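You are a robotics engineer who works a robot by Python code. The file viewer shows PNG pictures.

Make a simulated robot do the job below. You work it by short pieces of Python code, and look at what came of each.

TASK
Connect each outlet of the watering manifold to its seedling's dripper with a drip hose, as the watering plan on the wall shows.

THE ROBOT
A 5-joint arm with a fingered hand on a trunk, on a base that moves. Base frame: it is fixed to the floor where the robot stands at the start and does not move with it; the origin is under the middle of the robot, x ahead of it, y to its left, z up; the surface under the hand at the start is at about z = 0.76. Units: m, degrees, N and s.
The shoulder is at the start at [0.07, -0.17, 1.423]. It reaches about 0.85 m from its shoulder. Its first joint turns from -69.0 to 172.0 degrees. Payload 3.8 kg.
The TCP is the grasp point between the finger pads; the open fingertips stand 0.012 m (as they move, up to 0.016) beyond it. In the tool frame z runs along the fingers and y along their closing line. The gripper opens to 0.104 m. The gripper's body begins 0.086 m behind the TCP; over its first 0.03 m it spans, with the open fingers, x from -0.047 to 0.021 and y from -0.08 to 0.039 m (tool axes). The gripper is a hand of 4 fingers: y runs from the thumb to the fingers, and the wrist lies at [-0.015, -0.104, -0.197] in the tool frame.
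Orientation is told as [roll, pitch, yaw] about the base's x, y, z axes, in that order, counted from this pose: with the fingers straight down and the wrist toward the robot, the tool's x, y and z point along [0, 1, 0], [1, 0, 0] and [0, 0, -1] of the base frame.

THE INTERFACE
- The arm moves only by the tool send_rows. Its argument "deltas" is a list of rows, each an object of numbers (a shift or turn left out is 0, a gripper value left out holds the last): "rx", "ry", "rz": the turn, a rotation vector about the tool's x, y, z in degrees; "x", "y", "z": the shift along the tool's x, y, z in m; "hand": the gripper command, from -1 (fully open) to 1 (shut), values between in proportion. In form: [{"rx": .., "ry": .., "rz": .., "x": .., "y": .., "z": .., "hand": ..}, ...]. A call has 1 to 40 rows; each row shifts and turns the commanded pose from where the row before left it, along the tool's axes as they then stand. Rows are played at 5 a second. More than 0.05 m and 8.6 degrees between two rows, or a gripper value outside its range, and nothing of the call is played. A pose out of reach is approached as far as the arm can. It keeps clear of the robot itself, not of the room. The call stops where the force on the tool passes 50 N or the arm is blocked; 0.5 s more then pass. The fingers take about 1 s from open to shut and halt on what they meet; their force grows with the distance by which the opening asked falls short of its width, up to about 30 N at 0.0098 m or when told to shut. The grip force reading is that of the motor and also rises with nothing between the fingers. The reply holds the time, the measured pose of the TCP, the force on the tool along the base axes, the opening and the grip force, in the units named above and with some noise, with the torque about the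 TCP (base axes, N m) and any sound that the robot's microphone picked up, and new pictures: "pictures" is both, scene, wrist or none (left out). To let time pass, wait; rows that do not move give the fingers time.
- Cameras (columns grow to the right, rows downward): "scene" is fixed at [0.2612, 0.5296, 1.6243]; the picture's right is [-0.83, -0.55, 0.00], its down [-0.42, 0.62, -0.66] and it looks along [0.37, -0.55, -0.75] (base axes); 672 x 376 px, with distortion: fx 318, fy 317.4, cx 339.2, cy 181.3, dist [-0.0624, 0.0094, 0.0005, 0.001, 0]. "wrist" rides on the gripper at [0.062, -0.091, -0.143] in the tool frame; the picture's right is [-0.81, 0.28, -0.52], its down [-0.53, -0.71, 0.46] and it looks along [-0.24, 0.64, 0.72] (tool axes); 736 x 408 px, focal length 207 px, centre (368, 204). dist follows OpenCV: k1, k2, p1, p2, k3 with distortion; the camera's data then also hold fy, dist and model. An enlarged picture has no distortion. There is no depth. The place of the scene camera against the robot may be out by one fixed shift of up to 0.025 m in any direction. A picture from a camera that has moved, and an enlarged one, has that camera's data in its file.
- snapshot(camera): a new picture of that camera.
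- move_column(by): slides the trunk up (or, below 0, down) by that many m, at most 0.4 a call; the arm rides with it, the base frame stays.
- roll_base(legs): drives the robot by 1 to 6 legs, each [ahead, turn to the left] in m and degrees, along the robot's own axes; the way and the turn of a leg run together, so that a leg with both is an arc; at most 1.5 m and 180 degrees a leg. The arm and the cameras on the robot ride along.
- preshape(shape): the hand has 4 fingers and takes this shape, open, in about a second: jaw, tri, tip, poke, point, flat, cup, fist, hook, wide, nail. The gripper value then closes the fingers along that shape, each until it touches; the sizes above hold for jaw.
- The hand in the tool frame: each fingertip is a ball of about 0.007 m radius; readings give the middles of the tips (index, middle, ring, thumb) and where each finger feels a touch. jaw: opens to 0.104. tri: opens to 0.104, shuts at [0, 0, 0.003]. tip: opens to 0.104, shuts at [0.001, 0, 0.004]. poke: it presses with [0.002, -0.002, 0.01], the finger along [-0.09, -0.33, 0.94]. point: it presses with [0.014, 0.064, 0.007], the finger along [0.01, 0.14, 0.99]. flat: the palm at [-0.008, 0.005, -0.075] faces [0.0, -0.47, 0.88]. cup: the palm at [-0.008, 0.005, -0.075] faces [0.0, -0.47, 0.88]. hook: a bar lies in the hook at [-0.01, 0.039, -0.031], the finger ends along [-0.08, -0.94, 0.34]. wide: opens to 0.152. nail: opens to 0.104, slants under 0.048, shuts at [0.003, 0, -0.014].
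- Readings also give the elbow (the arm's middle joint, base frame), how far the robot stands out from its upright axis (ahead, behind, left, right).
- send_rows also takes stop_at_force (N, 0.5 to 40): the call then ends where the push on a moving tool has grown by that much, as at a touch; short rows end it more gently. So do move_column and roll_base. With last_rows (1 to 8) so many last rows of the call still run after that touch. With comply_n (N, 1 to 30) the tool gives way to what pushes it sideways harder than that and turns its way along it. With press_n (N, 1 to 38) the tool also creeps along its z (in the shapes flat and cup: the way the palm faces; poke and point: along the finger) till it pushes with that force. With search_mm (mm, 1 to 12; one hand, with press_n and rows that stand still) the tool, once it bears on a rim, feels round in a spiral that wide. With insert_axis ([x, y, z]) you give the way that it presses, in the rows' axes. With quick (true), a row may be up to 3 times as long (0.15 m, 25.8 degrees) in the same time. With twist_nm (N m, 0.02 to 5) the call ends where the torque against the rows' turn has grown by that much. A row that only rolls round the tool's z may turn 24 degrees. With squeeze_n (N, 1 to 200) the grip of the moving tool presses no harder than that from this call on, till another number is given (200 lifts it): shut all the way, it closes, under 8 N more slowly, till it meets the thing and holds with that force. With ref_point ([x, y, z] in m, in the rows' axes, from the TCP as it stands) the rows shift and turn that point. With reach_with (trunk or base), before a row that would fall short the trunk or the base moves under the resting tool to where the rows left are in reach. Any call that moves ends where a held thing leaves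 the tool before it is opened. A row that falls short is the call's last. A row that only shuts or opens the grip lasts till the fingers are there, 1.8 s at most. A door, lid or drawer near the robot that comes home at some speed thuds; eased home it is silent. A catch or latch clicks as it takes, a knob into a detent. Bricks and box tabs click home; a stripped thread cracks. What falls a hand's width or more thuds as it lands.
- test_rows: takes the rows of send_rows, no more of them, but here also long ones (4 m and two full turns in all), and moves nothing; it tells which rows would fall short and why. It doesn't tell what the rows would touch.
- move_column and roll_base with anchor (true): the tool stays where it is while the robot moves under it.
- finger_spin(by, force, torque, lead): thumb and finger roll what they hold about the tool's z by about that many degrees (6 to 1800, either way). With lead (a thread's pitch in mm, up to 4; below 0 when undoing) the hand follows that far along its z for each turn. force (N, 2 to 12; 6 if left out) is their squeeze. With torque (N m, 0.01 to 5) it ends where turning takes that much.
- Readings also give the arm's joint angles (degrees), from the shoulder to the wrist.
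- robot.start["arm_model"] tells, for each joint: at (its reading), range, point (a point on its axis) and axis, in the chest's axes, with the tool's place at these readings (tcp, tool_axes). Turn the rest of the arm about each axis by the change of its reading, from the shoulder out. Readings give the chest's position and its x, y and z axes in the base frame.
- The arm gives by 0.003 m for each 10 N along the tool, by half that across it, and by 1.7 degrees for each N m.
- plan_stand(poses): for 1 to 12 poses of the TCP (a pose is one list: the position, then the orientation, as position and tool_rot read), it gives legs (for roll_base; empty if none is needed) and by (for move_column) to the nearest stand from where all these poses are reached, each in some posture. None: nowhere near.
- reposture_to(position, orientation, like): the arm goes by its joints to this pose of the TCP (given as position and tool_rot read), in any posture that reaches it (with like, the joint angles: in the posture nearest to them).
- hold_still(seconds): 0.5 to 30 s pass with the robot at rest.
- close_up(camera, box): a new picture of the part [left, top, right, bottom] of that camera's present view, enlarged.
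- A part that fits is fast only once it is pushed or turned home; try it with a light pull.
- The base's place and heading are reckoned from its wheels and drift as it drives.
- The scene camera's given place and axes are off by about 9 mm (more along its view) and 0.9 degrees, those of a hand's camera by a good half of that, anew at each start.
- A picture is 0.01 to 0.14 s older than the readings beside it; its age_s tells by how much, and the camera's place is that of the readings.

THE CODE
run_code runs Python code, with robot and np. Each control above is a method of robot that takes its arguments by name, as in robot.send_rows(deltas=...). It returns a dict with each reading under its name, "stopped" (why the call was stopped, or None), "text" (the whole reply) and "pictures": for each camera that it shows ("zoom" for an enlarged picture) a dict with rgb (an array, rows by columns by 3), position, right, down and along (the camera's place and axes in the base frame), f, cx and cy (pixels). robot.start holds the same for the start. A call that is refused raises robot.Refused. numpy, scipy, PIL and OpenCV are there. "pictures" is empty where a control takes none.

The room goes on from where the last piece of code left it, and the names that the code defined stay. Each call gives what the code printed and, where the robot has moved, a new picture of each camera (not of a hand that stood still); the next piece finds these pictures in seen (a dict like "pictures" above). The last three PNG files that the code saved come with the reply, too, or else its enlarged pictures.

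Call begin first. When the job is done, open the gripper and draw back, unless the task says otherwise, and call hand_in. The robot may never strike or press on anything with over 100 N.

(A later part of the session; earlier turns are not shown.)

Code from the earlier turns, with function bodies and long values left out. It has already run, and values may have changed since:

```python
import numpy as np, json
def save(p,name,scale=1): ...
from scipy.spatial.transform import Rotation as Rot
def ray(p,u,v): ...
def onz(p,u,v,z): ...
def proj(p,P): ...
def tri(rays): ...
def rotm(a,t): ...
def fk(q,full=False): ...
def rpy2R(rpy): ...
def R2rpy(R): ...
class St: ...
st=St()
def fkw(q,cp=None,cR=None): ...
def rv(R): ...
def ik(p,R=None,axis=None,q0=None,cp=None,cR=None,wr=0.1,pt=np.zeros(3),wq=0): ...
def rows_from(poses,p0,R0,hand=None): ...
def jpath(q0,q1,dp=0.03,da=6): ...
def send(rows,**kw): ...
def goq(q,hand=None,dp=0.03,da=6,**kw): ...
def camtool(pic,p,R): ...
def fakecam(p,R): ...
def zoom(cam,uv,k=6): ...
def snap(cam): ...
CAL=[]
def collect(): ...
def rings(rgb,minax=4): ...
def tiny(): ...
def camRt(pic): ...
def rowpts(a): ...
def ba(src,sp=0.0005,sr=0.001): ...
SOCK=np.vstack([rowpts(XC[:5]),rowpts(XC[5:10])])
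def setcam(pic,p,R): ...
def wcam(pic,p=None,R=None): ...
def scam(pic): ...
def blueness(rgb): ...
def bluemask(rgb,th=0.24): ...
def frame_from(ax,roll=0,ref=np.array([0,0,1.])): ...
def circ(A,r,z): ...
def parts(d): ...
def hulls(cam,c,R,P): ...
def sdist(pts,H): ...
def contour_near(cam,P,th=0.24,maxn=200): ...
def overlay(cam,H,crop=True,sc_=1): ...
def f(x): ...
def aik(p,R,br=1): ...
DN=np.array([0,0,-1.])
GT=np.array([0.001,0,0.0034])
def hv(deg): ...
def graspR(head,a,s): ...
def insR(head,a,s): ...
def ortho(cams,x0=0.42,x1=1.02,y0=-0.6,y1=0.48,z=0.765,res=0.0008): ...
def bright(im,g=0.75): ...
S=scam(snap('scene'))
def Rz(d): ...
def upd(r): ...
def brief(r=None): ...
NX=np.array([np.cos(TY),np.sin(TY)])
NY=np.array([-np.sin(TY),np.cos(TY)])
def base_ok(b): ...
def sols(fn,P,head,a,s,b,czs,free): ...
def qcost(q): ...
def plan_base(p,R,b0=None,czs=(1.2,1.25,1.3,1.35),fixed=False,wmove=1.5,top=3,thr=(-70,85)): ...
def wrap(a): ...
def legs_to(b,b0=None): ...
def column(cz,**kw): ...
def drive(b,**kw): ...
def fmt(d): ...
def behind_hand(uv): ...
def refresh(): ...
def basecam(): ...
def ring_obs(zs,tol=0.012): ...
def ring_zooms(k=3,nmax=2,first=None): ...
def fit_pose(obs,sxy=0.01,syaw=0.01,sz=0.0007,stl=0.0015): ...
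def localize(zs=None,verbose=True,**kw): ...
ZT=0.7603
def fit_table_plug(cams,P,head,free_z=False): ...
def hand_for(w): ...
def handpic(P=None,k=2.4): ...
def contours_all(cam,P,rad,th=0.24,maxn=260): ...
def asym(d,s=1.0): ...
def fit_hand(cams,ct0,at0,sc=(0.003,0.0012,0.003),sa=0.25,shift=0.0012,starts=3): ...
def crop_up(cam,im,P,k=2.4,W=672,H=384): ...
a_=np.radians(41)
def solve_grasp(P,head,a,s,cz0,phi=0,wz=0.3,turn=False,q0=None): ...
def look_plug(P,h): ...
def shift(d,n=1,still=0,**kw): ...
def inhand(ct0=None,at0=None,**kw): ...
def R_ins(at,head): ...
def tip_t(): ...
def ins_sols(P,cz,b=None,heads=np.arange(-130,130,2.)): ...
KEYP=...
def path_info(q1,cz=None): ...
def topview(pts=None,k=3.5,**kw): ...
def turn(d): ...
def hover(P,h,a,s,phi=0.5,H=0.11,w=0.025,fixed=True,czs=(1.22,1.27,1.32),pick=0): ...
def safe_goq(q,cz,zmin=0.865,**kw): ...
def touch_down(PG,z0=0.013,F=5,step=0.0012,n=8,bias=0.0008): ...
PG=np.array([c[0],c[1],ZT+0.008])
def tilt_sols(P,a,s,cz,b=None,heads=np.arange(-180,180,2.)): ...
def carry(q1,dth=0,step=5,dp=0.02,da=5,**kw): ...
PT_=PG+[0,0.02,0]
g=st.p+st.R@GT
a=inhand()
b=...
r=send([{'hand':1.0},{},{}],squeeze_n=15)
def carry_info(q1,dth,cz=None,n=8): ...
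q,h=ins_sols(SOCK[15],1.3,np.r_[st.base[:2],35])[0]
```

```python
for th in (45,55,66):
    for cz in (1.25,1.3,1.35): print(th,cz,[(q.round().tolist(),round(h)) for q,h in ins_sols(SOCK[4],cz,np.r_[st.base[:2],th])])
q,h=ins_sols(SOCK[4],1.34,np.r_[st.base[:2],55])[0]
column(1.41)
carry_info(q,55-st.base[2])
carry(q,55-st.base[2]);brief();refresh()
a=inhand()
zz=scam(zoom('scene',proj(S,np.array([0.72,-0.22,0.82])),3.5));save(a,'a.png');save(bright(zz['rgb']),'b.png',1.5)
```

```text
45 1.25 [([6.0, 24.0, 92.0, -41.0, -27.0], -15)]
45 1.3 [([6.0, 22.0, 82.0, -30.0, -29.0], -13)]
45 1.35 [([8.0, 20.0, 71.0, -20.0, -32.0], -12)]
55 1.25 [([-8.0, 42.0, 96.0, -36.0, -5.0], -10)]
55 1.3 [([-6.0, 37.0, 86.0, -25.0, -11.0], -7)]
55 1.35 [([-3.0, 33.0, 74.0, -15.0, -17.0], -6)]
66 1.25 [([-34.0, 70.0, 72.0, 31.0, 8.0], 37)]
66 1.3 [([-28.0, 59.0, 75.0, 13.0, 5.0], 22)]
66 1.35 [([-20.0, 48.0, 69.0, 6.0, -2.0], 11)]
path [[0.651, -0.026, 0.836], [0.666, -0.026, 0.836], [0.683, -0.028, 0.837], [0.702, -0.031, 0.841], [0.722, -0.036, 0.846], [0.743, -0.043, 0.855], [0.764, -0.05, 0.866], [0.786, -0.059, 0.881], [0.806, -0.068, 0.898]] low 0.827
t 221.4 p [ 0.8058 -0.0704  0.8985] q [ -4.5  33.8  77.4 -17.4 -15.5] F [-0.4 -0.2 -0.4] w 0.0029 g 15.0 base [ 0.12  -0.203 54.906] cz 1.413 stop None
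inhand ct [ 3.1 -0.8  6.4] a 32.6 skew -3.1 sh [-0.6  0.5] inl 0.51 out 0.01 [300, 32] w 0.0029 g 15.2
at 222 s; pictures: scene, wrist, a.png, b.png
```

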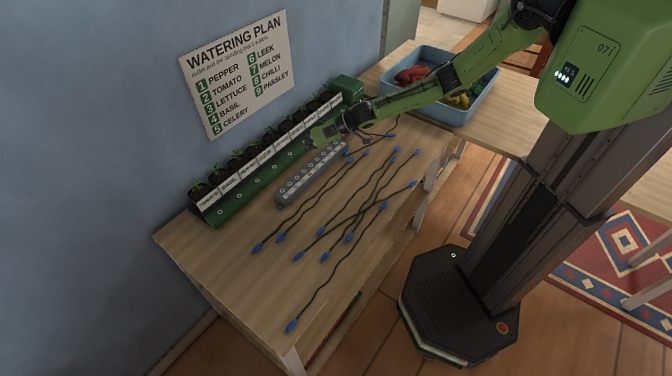

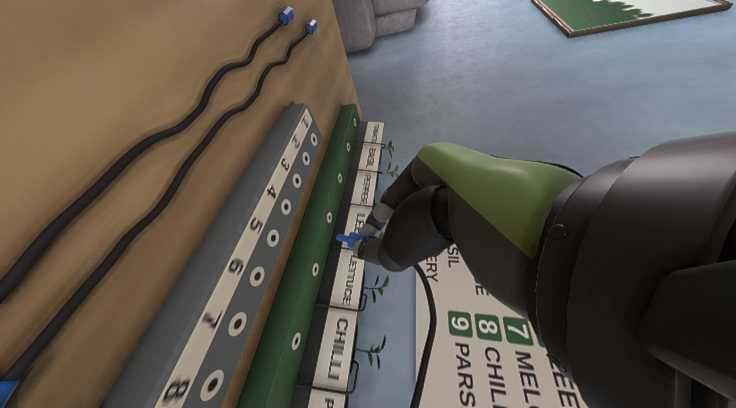

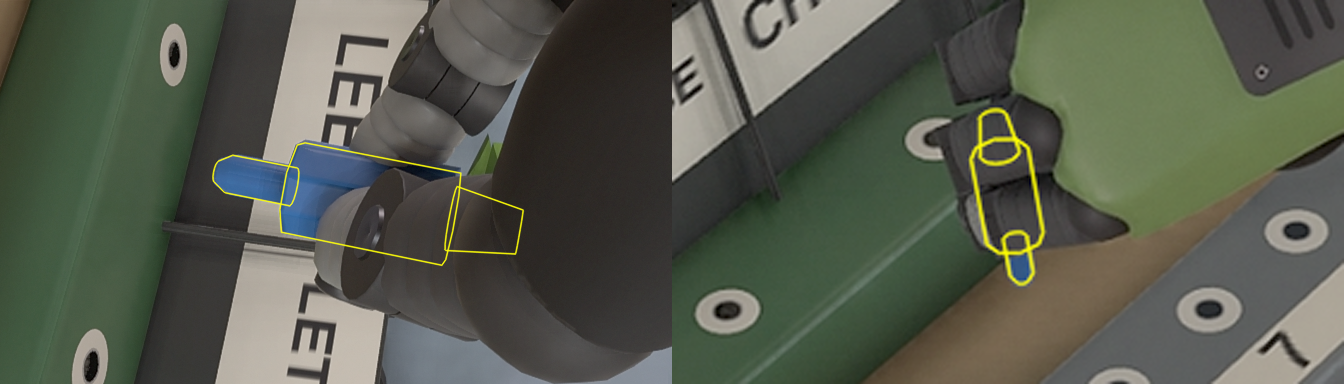

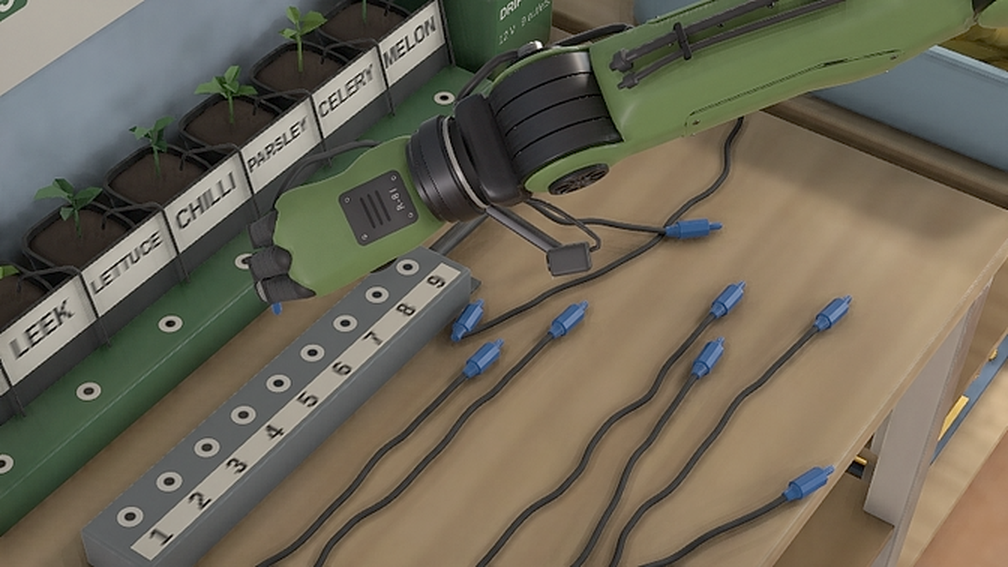

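```python
def fixpose(zs,verbose=False):
    obs=ring_obs(zs,tol=0.01)
    if len(set(o[0] for o in obs))<2: print('fixpose: few rings',len(obs));return False
    x,res=fit_pose(obs,sxy=0.003,syaw=0.004,sz=0.001,stl=0.003)
    D=Rot.from_rotvec(x[3:]).as_matrix();st.p=st.p+x[:3];st.R=D@st.R
    if verbose or res>1: print('fix',sorted(set(int(o[0]) for o in obs)),(x[:3]*1e3).round(1),np.degrees(x[3:]).round(2),'res %.2f'%res)
    return True
def measure(i,nz=1,**kw):
    refresh();zs=ring_zooms(k=2.5,nmax=nz)
    fixpose(zs,True)
    im=inhand(shift=0.0005,**kw)
    tip=st.p+st.R@tip_t();ax=st.R@st.at
    print('tip-sock mm',((tip-SOCK[i])*1e3).round(1),'tilt',np.degrees(np.arcsin(ax[:2])).round(1),'F',st.F.round(1))
    st.tip=tip;st.ax=ax
    return im
def align(i,h,ang=True,**kw):
    """move so that the tip is h over socket i and the plug is upright, relative to the last measure"""
    p0,R0=fkw(st.q);t0=p0+R0@tip_t();a0=R0@st.at
    want=t0+(SOCK[i]+[0,0,h]-st.tip);wa=a0+((DN-st.ax) if ang else 0);wa/=np.linalg.norm(wa)
    q,e=ik(want,axis=(st.at,wa),pt=tip_t())
    if e>0.001: print('align ik err',e,q)
    ps=jpath(st.q,q,0.012,4)
    return send(rows_from(ps[1:],*ps[0]),**kw)
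localize();a=measure(4);align(4,0.02);b=measure(4);align(4,0.005);c=measure(4)
save(np.vstack([b,c]),'a.png')
```

```text
loc rings [0, 1, 2, 3, 4, 5, 6, 10, 11, 12, 13, 14] d(mm) [ 0.1  0.9 -0.7] deg [-0.    0.08  0.02] res 0.20 Twb [ 0.0029  0.0025 -0.6239]
fix [0, 1, 2, 3, 4, 5, 10, 11, 12, 13] [-0.  -0.  -0.7] [-0.01  0.09 -0.03] res 0.16
inhand ct [ 3.1 -0.8  6.5] a 32.4 skew -3.1 sh [-0.1 -0.2] inl 0.51 out 0.01 [313, 32] w 0.0029 g 15.2
tip-sock mm [-6.5  0.6 71.3] tilt [-10.5   5.8] F [-0.2 -0.  -0.1]
fix [0, 1, 2, 3, 4, 5, 11, 12, 13] [-0.6 -0.2  0.1] [-0.18  0.03 -0.05] res 0.21
inhand ct [ 3.5 -0.9  5.9] a 34.2 skew -3.2 sh [0.1 0.2] inl 0.51 out 0.00 [264, 11] w 0.0029 g 15.1
tip-sock mm [ 0.7 -0.2 18.1] tilt [ 1.9 -0.2] F [-0.2  0.3 -0.2]
fix [0, 1, 2, 3, 4, 5, 13] [ 0.5 -0.4  0.7] [-0.02 -0.06 -0.02] res 0.26
inhand ct [ 3.5 -0.9  5.9] a 34.1 skew -3.2 sh [0. 0.] inl 0.51 out 0.00 [261, 0] w 0.0029 g 15.3
tip-sock mm [0.4 0.3 5.6] tilt [-0.  -0.3] F [-0.2  0.3 -0.2]
at 226 s; pictures: scene, wrist, a.png
```

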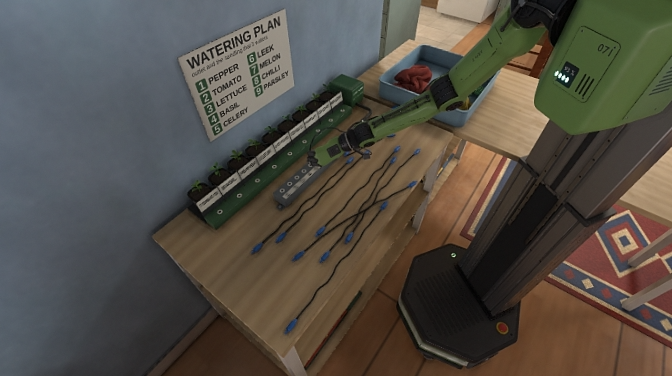

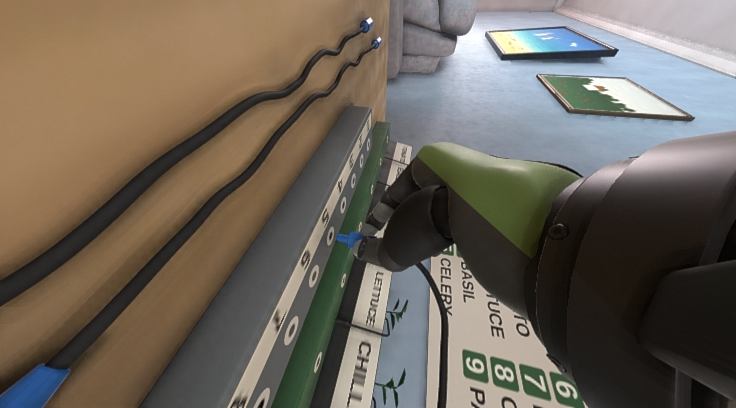

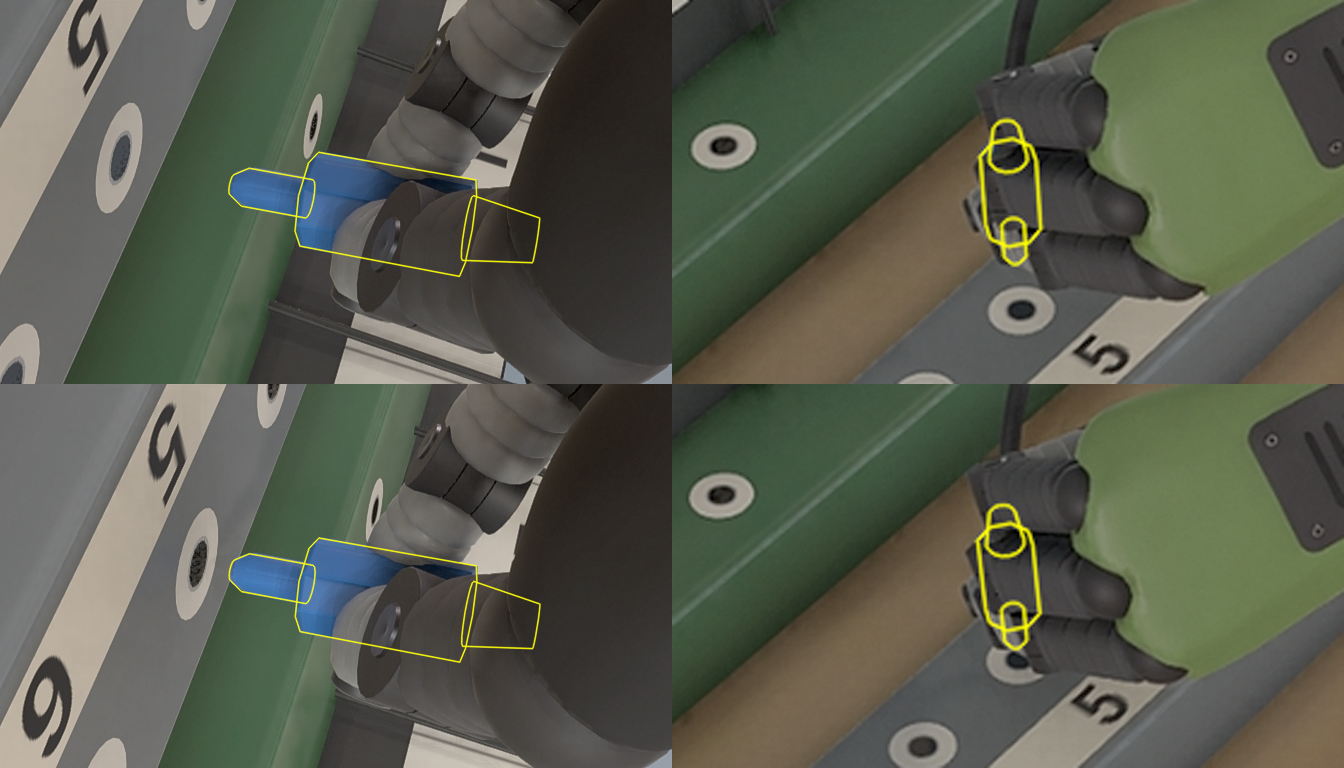

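```python
def extra(r):
    return [l for l in r['text'].split('\n') if l.startswith(('sound','heard','stopped')) or 'click' in l or 'sound' in l or 'thud' in l]
z0=st.p[2]
for k in range(14):
    r=upd(robot.move_column(by=-0.004 if k==0 else -0.0015));ex=extra(r);refresh()
    print(k,'dz %.1f'%((st.p[2]-z0)*1e3),'F',st.F.round(1),ex,extra(st.r))
    if np.linalg.norm(st.F)>12: break
a=measure(4);save(a,'a.png')
```

```text
0 dz -4.6 F [-0.5 -0.3 -0.4] [] []
1 dz -4.8 F [ 0.  -0.1 -0.4] [] []
2 dz -6.4 F [-0.1  0.1 -0.4] [] []
3 dz -8.5 F [-0.7 -1.2  0.6] [] []
4 dz -8.5 F [-0.6 -1.1  1.7] [] []
5 dz -9.8 F [-0.4 -0.3  1.7] [] []
6 dz -12.4 F [-0.6 -0.   3.6] [] []
7 dz -14.1 F [-0.9  0.3  2.3] [] []
8 dz -13.8 F [-0.5  0.4  4.6] [] []
9 dz -14.5 F [-0.9 -0.   6. ] [] []
10 dz -16.2 F [-1.7 -0.1  8.2] [] []
11 dz -15.7 F [-1.6 -0.7  9.5] [] []
12 dz -16.1 F [-2.2 -1.  10.4] [] []
13 dz -16.6 F [-3.3 -1.3 12.2] [] []
fix [0, 2, 3, 5, 13] [ 0.6  1.3 -0.5] [0.07 0.08 0.02] res 0.49
inhand ct [ 0.1 -0.7  5.8] a 15.2 skew -13.3 sh [0. 0.] inl 0.35 out 0.00 [481, 17] w 0.0029 g 15.0
tip-sock mm [-4.9 -2.4 -7.1] tilt [-18.3  -9.4] F [-3.6 -1.4 12.3]
at 243 s; pictures: scene, wrist, a.png
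```

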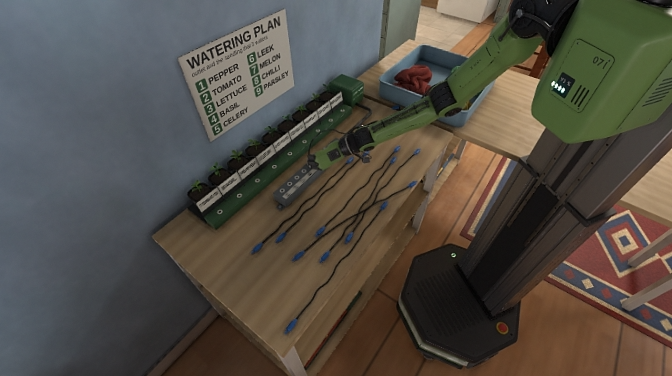

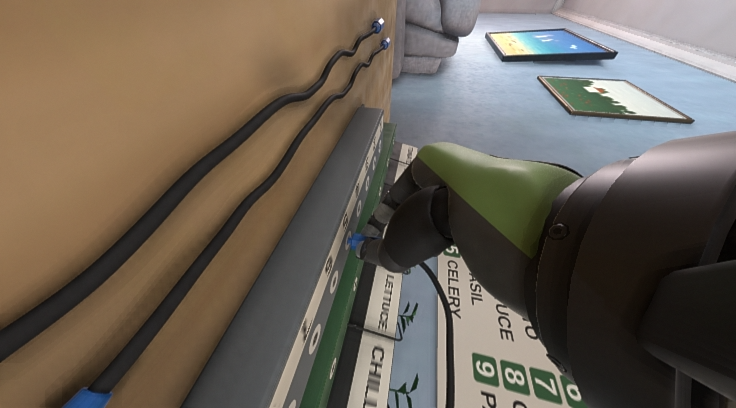

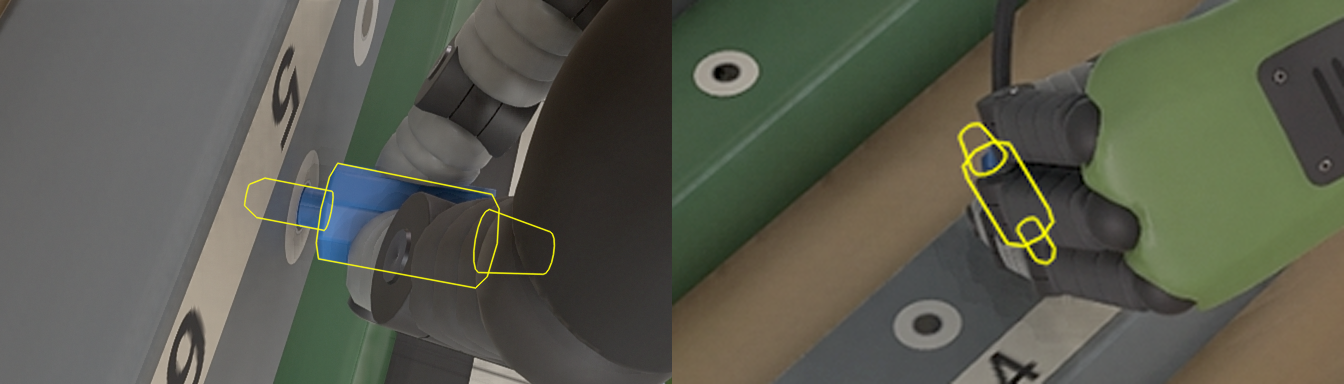

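```python
print(st.r['text'])
def sockpic(i,k=2):
    z=wcam(zoom('wrist',proj(basecam(),SOCK[i]),6));return bright(crop_up(z,z['rgb'],SOCK[i]+[0,0,0.008],k=k,W=448,H=384))
ims=[sockpic(4)]
for k in range(5):
    r=upd(robot.move_column(by=-0.0015));ex=extra(r);refresh()
    print(k,'dz %.1f'%((st.p[2]-z0)*1e3),'F',st.F.round(1),ex,extra(st.r),st.r.get('touch'))
    if k==1: ims.append(sockpic(4))
    if np.linalg.norm(st.F)>19 or ex: break
ims.append(sockpic(4));save(np.hstack(ims),'a.png')
```

```text
time: 242.8
position: [0.8054, -0.0613, 0.8154]
tool_rot: [-56.6, -3.1, 87.7]
contact_force: [-2.2, -1.7, 12.9]
mean force: [-3.55, -1.46, 12.26]
moment: [-0.01, 0.02, 0.0]
width: 0.0029
gripper_force: 15.0
shape: tip
fingertips: [[0.0008, 0.007, 0.0033], [-0.0081, -0.0018, -0.0598], [-0.0253, -0.0043, -0.0667], [0.0003, -0.0092, 0.0028]]
touch: [[0.0008, 0.0063, 0.0041], -, -, [-0.0002, -0.008, 0.0025]]
joint angles: [2.7, 27.1, 0.0, 53.3, 0.0, 6.4, -35.7]
elbow: [0.4517, -0.297, 1.0888]
trunk travel left (down, up): [-0.842, 0.098]
robot x, y, heading: [0.1184, -0.2042, 55.5]
stands out: [0.528, 0.272, 0.309, 0.504]
chest position: [0.1156, -0.205, 1.3919]
chest axes: [[0.5658, 0.8245, 0.0018], [-0.8245, 0.5658, -0.0014], [-0.0022, -0.0007, 1.0]]
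0 dz -20.7 F [-3.7 -1.7  9.7] ['heard: snap'] [] [[0.0016, 0.0054, 0.0038], None, None, [0.0008, -0.0075, 0.0037]]
at 244 s; pictures: scene, wrist, a.png
```

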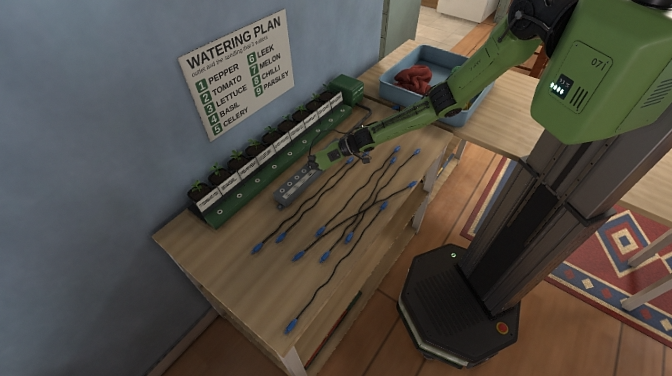

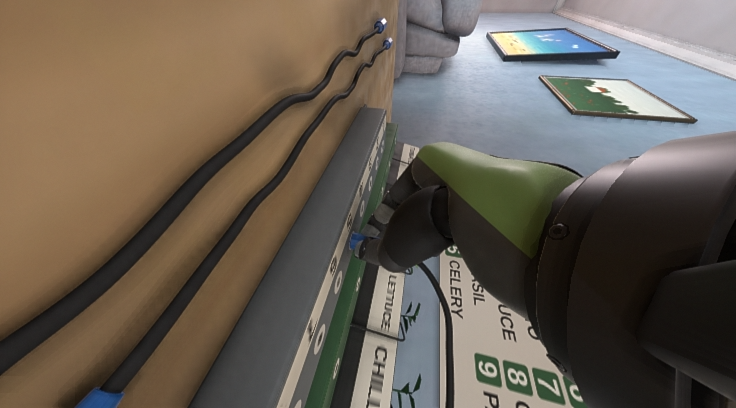

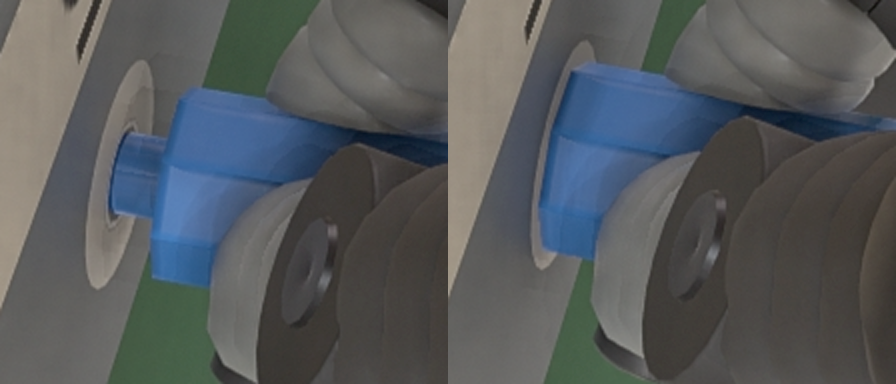

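```python
for k in range(6):
    r=upd(robot.move_column(by=0.003 if k==0 else 0.0015));ex=extra(r);refresh();print(st.F.round(1),ex)
    if st.F[2]<-2.5: break
a=sockpic(4)
upd(robot.move_column(by=-0.001))
r=send([{'hand':hand_for(0.026)},{},{}]);print(extra(r),st.tips[[0,3]].tolist())
b=sockpic(4)
d=-st.R[:,2]*0.05
r=shift(d,n=5);print(extra(r),st.F)
c=sockpic(4)
r=shift(-st.R[:,2]*0.06+[0,0,0.03],n=4);refresh();brief()
save(np.hstack([a,b,c]),'a.png')
zz=scam(zoom('scene',proj(S,np.array([0.74,-0.25,0.82])),3.5));save(bright(zz['rgb']),'b.png',1.5)
```

```text
[-1.1 -1.5  5.9] []
[-0.6 -0.8  3.8] []
[-1.7 -0.3 -0.3] []
[-0.7 -0.  -2.6] []
[] [[-0.0002, 0.0187, 0.0034], [-0.0004, -0.0194, 0.0027]]
[] [-0.1054 -0.4989  0.2   ]
t 253.7 p [ 0.717  -0.0658  0.906 ] q [-18.6  35.3  97.9 -21.2 -23.4] F [0.4 0.1 0.3] w 0.0219 g 0.1 base [ 0.12  -0.203 54.92 ] cz 1.395 stop None
at 254 s; pictures: scene, wrist, a.png, b.png
```

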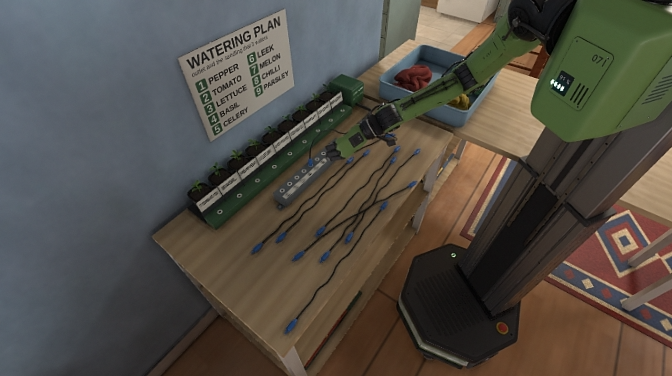

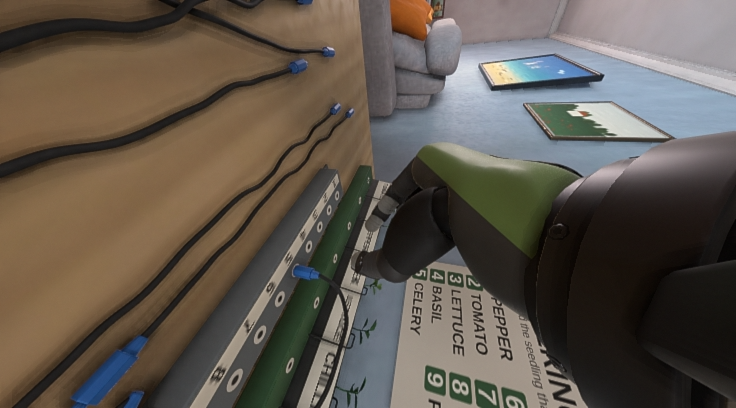

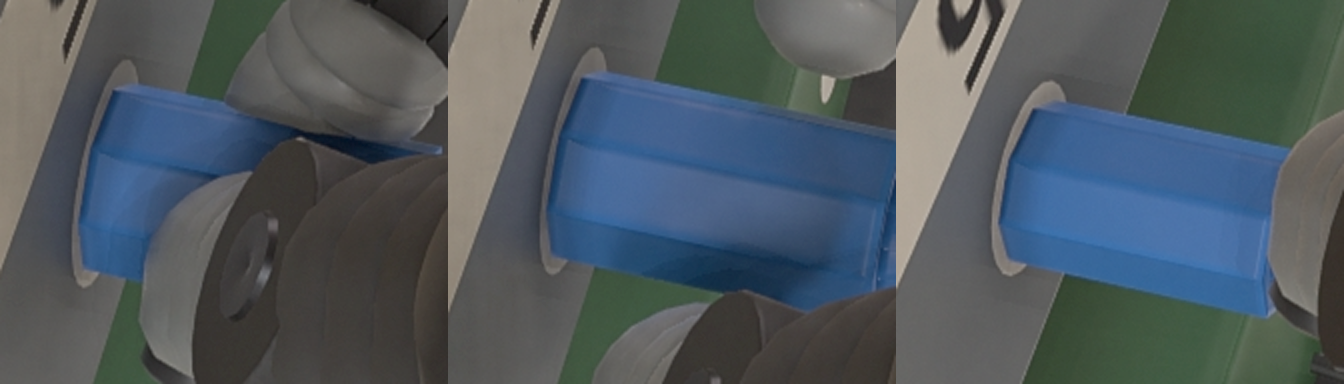

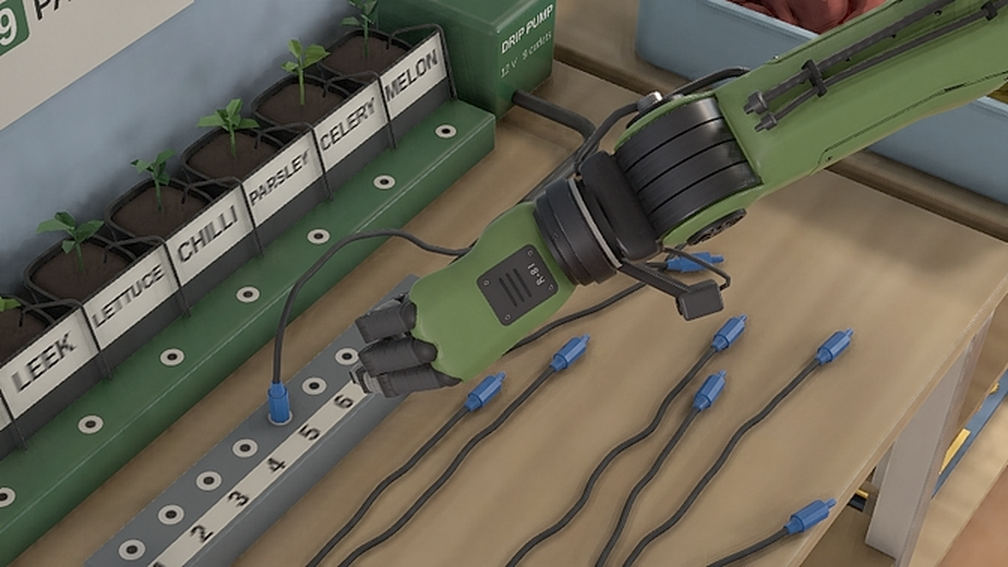

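```python
def goto_pt(Pw,pt,axis_t=None,axis_w=None,dp=0.012,**kw):
    """relative move from the present (vision-fixed) pose so that tool point pt gets to Pw"""
    p0,R0=fkw(st.q);want=p0+R0@pt+(Pw-(st.p+st.R@pt))
    if axis_t is None: q,e=ik(want,R=R0,pt=pt,wr=0.01)
    else:
        wa=R0@axis_t+(axis_w-st.R@axis_t);q,e=ik(want,axis=(axis_t,wa/np.linalg.norm(wa)),pt=pt)
    ps=jpath(st.q,q,dp,4);return send(rows_from(ps[1:],*ps[0]),**kw)
at40=np.array([np.cos(np.radians(40)),0,np.sin(np.radians(40))]);GC=np.array([0.0007,-0.0003,0.004])
Pc=SOCK[4]+[0,0,0.0135]
refresh();fixpose(ring_zooms(k=2.5,nmax=1),True)
goto_pt(Pc-st.R[:,2]*0.04,GC,at40,DN,dp=0.02);refresh();fixpose(ring_zooms(k=2.5,nmax=1),True);print(st.p+st.R@GC-Pc)
goto_pt(Pc,GC,at40,DN,stop_at_force=4);refresh();fixpose(ring_zooms(k=2.5,nmax=1),True);print(st.p+st.R@GC-Pc)
if np.linalg.norm(st.p+st.R@GC-Pc)>0.0012: goto_pt(Pc,GC,at40,DN)
a=sockpic(4)
r=send([{'hand':1.0},{},{},{}],squeeze_n=25);print(r['width'],r['gripper_force'],st.F,st.tips[[0,3]].tolist(),r.get('touch'))
b=sockpic(4)
for k in range(14):
    r=upd(robot.move_column(by=0.002));ex=extra(r);refresh();print(k,st.F.round(1),ex,st.w)
    if st.F[2]<-22 or (k>5 and abs(st.F[2])<1): break
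save(np.hstack([a,b,sockpic(4)]),'a.png')
```

```text
fix [0, 1, 2, 3, 5, 6, 10, 11, 12, 13] [ 0.9 -1.3 -0.3] [-0.09  0.05 -0.04] res 0.28
fix [0, 1, 2, 3, 5, 11, 13] [ 0.5 -0.4  0.2] [-0.04  0.13 -0.03] res 0.18
[-0.0302 -0.0029  0.0285]
fix [0, 1, 2, 3, 5] [ 1.1 -0.6 -0.7] [ 0.05 -0.    0.05] res 0.63
[ 0.0011 -0.0005 -0.0023]
0.0052 25.1 [0.5509 0.9941 0.12  ] [[0.0006, 0.0094, 0.0039], [0.0004, -0.0125, 0.0021]] [[0.0006, 0.0059, 0.0041], None, None, [-0.0006, -0.007, 0.0022]]
0 [ 0.7  1.4 -2.9] [] 0.0052
1 [ 1.3  2.1 -6.1] [] 0.0052
2 [ 0.9  0.5 -7.2] [] 0.0052
3 [ 0.5  0.6 -6.2] [] 0.0054
4 [0.3 1.8 0.8] ['heard: pop'] 0.0054
5 [-0.4 -0.2  0.2] [] 0.0053
6 [ 0.3 -0.  -0.1] [] 0.0053
at 270 s; pictures: scene, wrist, a.png
```

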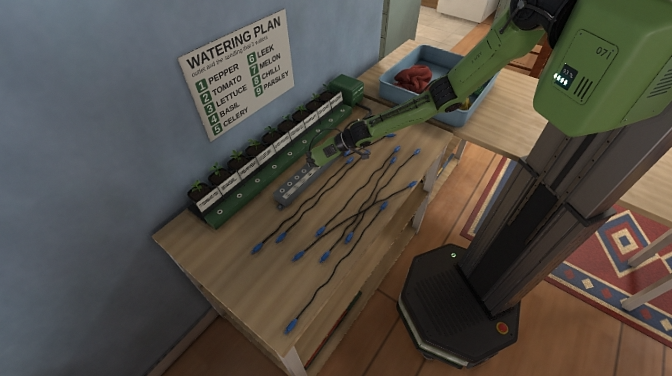

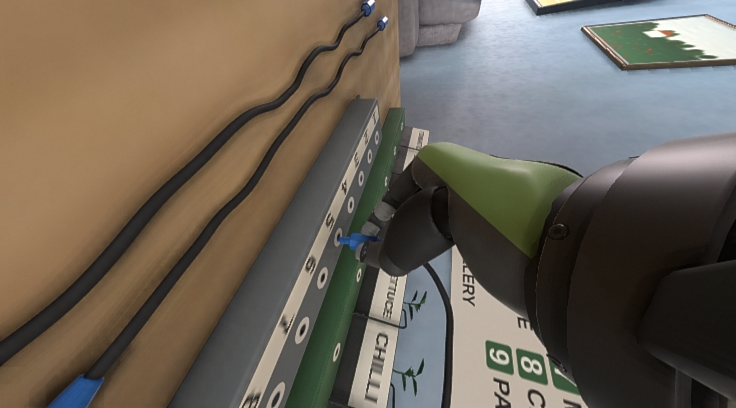

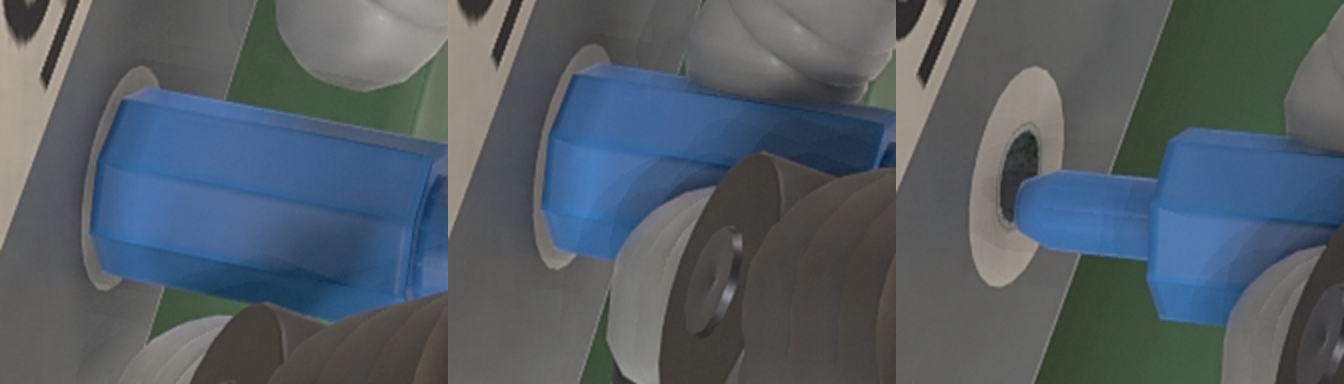

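```python
_upd0=upd
SND=[]
def upd(r):
    for l in r['text'].split('\n'):
        if l.startswith('heard'): SND.append((r['time'],l));print('  ',r['time'],l)
    return _upd0(r)
upd(robot.move_column(by=0.05));refresh()
a=inhand(ct0=GC+at40*0.001,at0=at40,scene=False)
PL=np.array([0.657,0.035,ZT+0.009])
for th in (55,60): print(th,[(q.round().tolist(),round(h)) for q,h in tilt_sols(PL,38,1,1.33,np.r_[st.base[:2],th])])
q,h=tilt_sols(PL,38,1,1.33,np.r_[st.base[:2],59])[0]
carry_info(q,59-st.base[2]);carry(q,59-st.base[2]);refresh();localize()
g=st.p+st.R@GT;shift(np.r_[(PL-g)[:2],0]);column(st.cp[2]-(g[2]-ZT-0.035));refresh()
b=inhand()
r=send([{'hand':1.0},{}],squeeze_n=8)
r=column(st.cp[2]-0.03,stop_at_force=2.5);print(st.p+st.R@GT)
send([{'hand':hand_for(0.026)},{},{}]);upd(robot.move_column(by=0.14));refresh()
save(np.vstack([b]),'a.png');save(topview(y0=-0.7,res=0.001),'b.png')
```

```text
inhand ct [ 2.9 -0.5  7.3] a 37.6 skew 7.4 sh [0. 0.] inl 0.61 out 0.01 [274] w 0.0046 g 25.2
55 [([-7.0, 19.0, 83.0, -28.0, 77.0], 92)]
60 [([-11.0, 25.0, 84.0, -26.0, 85.0], 94)]
path [[0.807, -0.069, 0.877], [0.786, -0.056, 0.871], [0.765, -0.042, 0.868], [0.744, -0.028, 0.868], [0.724, -0.015, 0.87], [0.705, -0.001, 0.874], [0.687, 0.011, 0.881], [0.671, 0.022, 0.889], [0.657, 0.032, 0.898]] low 0.857
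loc rings [0, 9, 10, 11] d(mm) [-0.8 -0.2 -0.7] deg [-0.03  0.05 -0.13] res 0.32 Twb [ 0.002   0.0038 -0.7558]
inhand ct [-0.3 -0.9  6.7] a 38.3 skew -14.5 sh [-1.5 -1.8] inl 0.45 out 0.01 [316, 151] w 0.0045 g 25.1
[0.6566 0.0368 0.7696]
at 291 s; pictures: scene, wrist, a.png, b.png
```

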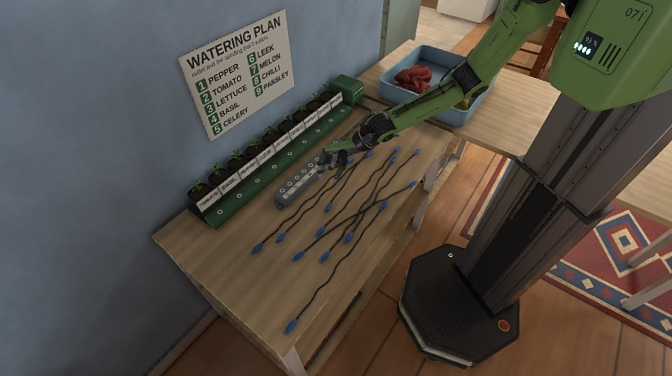

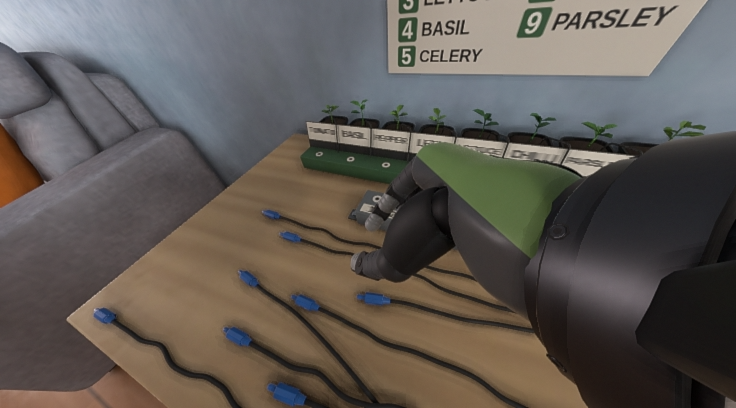

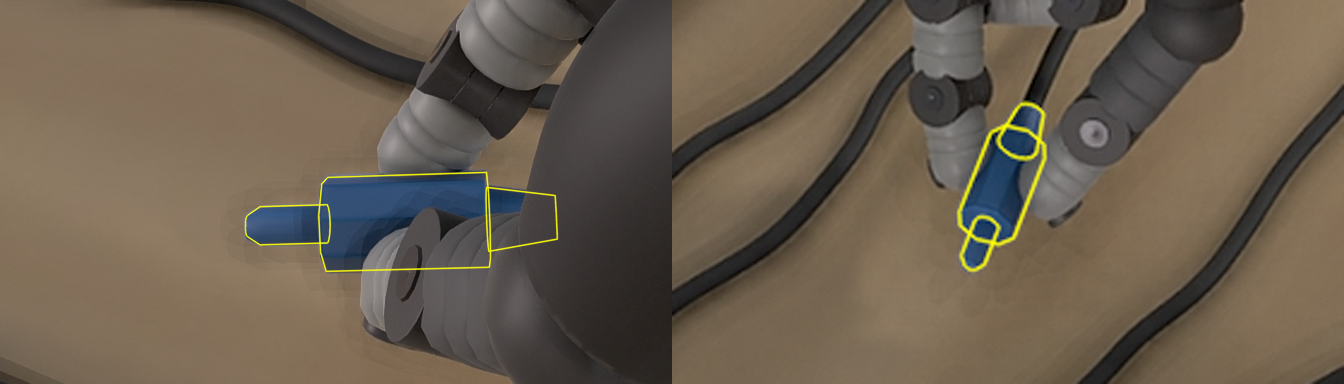

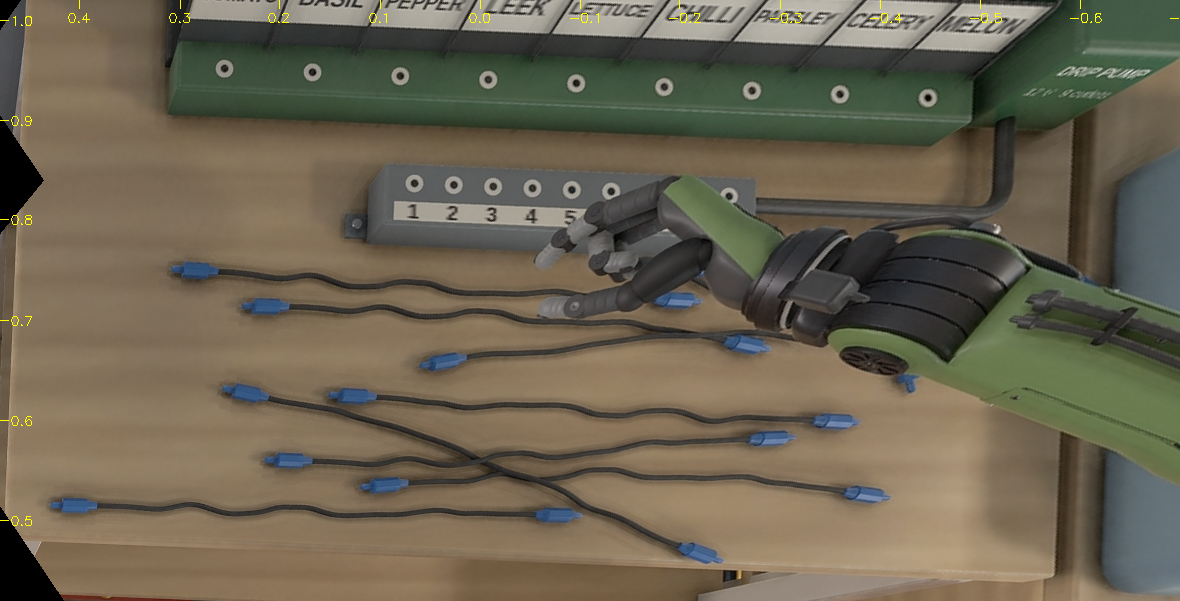

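```python
c5=wcam(CAL[5]['w'],CAL[5]['p'],CAL[5]['R']);z2c=scam(globals()['z2']) if isinstance(globals()['z2'],dict) else None
for a,b in (((164,298),(137,111)),((178,316),(150,132)),((184,328),(155,142)),((166,262),(171,92))):
    P,e=tri([ray(z2c,*a),ray(c5,*b)]);print(P,(P-SOCK[9])[:2]@NX,e[0])
st.ct=GC.copy();a_=np.radians(48);st.at=np.array([-np.cos(a_),0,np.sin(a_)])
PI_=np.array([0.507,-0.076,ZT+0.008]);R=graspR(-91,0,-1)
for by in (0.12,0.2,0.26):
    b=np.r_[0.14*NX+by*NY,0]
    print('base',b,'pick',[(o[0],round(o[1][2]),o[2],o[3].round().tolist()) for o in plan_base(PI_-R@GT,R,b0=b,fixed=True,czs=(1.25,1.32,1.38))])
    for th in (10,25,40):
        print('   ',th,[(cz,q.round().tolist(),round(h)) for cz in (1.2,1.3) for q,h in ins_sols(SOCK[9],cz,np.r_[b[:2],th])])
tiny()
```

```text
[0.969  0.3082 0.8527] 0.04015936951996682 0.0004904400304242855
[0.9588 0.3072 0.8159] 0.029980867148636015 0.00038725397029669363
[0.9538 0.3101 0.7942] 0.02484094439455885 0.0013205234423417636
[1.012  0.2659 0.865 ] 0.08484659503927923 0.0026423174740622364
base [0.1449 0.1141 0.    ] pick [(1.04, 10, 1.38, [-26.0, 14.0, 101.0, -39.0, 21.0]), (2.03, 13, 1.32, [-31.0, 21.0, 115.0, -49.0, 30.0])]
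    10 [(1.2, [57.0, -10.0, 22.0, -26.0, 49.0], 71)]
    25 [(1.2, [40.0, 5.0, 55.0, -42.0, 61.0], 67)]
    40 [(1.2, [28.0, 22.0, 71.0, -50.0, 81.0], 62), (1.3, [30.0, 20.0, 47.0, -27.0, 77.0], 65)]
base [0.1482 0.194  0.    ] pick [(1.14, 18, 1.38, [-37.0, 33.0, 98.0, -29.0, 46.0]), (2.22, 17, 1.32, [-42.0, 42.0, 111.0, -37.0, 55.0])]
    10 [(1.2, [44.0, -5.0, 48.0, -39.0, 52.0], 64)]
    25 [(1.2, [33.0, 11.0, 68.0, -48.0, 68.0], 60), (1.3, [35.0, 10.0, 42.0, -25.0, 66.0], 62)]
    40 [(1.2, [19.0, 30.0, 80.0, -54.0, 92.0], 54), (1.3, [20.0, 26.0, 59.0, -32.0, 87.0], 59)]
base [0.1507 0.2539 0.    ] pick [(1.29, 19, 1.38, [-41.0, 41.0, 92.0, -20.0, 56.0])]
    10 [(1.2, [39.0, -1.0, 58.0, -43.0, 56.0], 59), (1.3, [48.0, -0.0, 20.0, -14.0, 56.0], 59)]
    25 [(1.2, [28.0, 17.0, 74.0, -51.0, 75.0], 54), (1.3, [30.0, 15.0, 51.0, -29.0, 72.0], 57)]
    40 [(1.2, [13.0, 36.0, 84.0, -57.0, 102.0], 47), (1.3, [14.0, 31.0, 64.0, -34.0, 95.0], 54)]
at 291 s; pictures: t.png
```

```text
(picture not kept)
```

```python
QP=np.array([-10,18,112,-35,15.])
print(fk(QP)[0])
def park():
    column(1.47);K=np.array([p+KEYP@R.T for p,R in jpath(st.q,QP)])
    if K[...,2].min()<K[0,:,2].min()-0.03: print('park dips',K[...,2].min())
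    goq(QP)
def stand(v,th,u=0.12): return np.r_[u*NX+v*NY,th]
park();drive(stand(0.21,18));brief()
def hover(P,h,a,s,phi=0.5,H=0.10,w=0.025,czs=(1.22,1.27,1.32,1.38),pick=0):
    R=graspR(h,a,s);c=plan_base(P-R@GT,R,fixed=True,czs=czs,top=3,thr=(-70,100))
    if not c: raise RuntimeError('no stand')
    o=c[pick]
    q,cz,e=solve_grasp(P,h,a,s,o[2],phi=phi,turn=True,q0=o[3])
    if abs(e['turn'])>1: turn(e['turn'])
    q,cz,e=solve_grasp(P,h,a,s,o[2],phi=phi,q0=q);print('hover',st.base.round(3),q.round(1),round(cz,3),fmt(e))
    safe_goq(q,min(1.485,cz+H),hand=hand_for(w));refresh();return q,cz
q,cz=hover(PI_,-91,0,-1);localize();c,h=look_plug(PI_,-91);save(bright(st.pz),'a.png')
```

```text
[ 0.5164 -0.2518 -0.4141]
t 300.8 p [0.6944 0.1332 1.0565] q [-10.2  18.1 112.3 -35.2  15. ] F [0.7 0.1 0.4] w 0.0248 g 0.1 base [ 0.125  0.206 18.763] cz 1.471 stop None
hover [ 0.127  0.206 20.425] [-36.6  36.1  95.2 -28.5  53.2] 1.38 {'pos': 0.0, 'phi': 0.5359, 'skew': -0.1264, 'a': -0.2452, 'turn': -0.0}
loc rings [0, 1, 2, 3, 4, 5, 6, 10, 11, 12, 13, 14] d(mm) [-0.8 -4.4 -0.2] deg [ 0.03 -0.02 -0.46] res 0.21 Twb [ 0.0018  0.0034 -1.2119]
plug [ 0.505  -0.0751  0.7667] head -91.1 res 0.33
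at 307 s; pictures: scene, wrist, a.png
```

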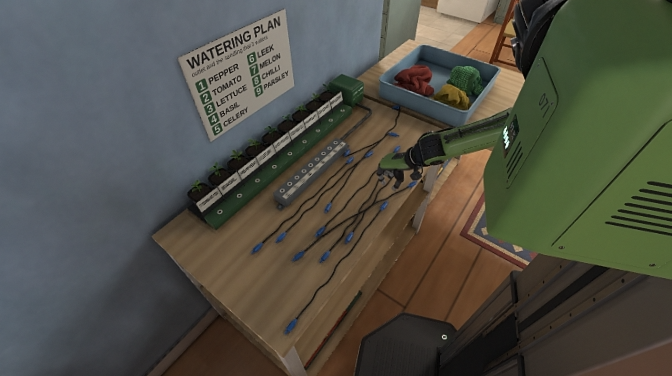

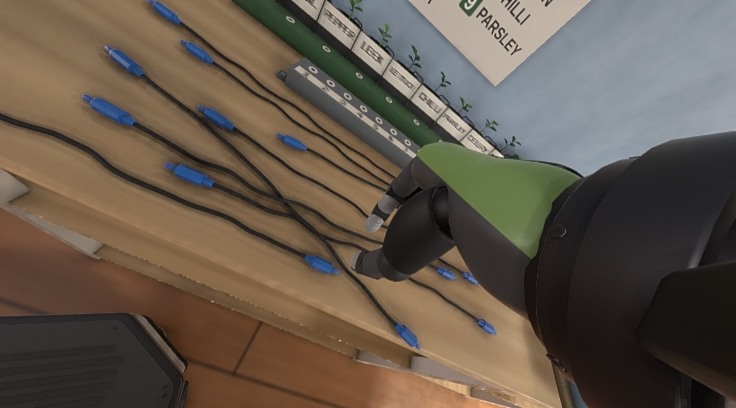

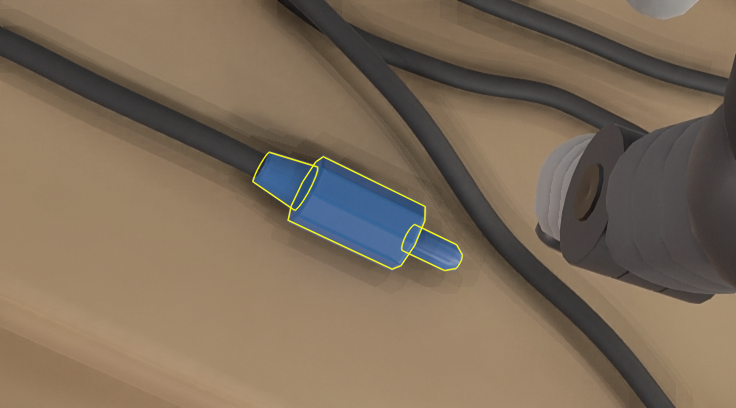

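```python
def grab(c,h,s,w=0.023,bias=0.0005,back=0.001,F=3.5):
    PG=np.array([c[0],c[1],ZT+0.008])-back*hv(h)
    if abs(st.w-w)>0.004: send([{'hand':hand_for(w)},{},{}])
    touch_down(PG,z0=0.009,F=F,bias=bias)
    r=send([{'hand':1.0},{},{}],squeeze_n=10);print('closed',r['width'],r['gripper_force'],st.F.round(1),r.get('touch'))
    upd(robot.move_column(by=0.014));r=send([{'hand':1.0},{},{}],squeeze_n=16);refresh();print(st.tips[[0,3]].tolist(),r.get('touch'))
    return inhand(np.array([0,0,0.005]),np.array([s*1.,0,0]))
a=grab(c,h,-1,w=0.022,bias=-0.0008);save(a,'a.png')
g=st.p+st.R@GT
for cz in (1.3,1.38): print(cz,[(q.round().tolist(),round(h)) for q,h in tilt_sols(np.r_[g[:2],ZT+0.009],55,-1,cz)])
```

```text
down [ 0.9  0.4 11.5] [-1.1 -0.4  6.1] None
closed 0.0022 10.4 [ 0.4 -0.7  3.6] [[0.001, 0.0074, 0.0061], None, None, [0.0003, -0.0068, 0.0036]]
[[0.0008, 0.0103, 0.0041], [-0.0011, -0.0091, 0.0025]] [[0.0011, 0.0068, 0.0037], None, None, [0.0, -0.0056, 0.0039]]
inhand ct [-1.9  1.1  6.6] a 1.3 skew 7.3 sh [0.2 1.2] inl 0.56 out 0.02 [437, 152] w 0.0029 g 15.5
1.3 [([-50.0, 47.0, 90.0, 29.0, -35.0], 1)]
1.38 [([-38.0, 29.0, 76.0, 26.0, -41.0], -16)]
at 318 s; pictures: scene, wrist, a.png
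```

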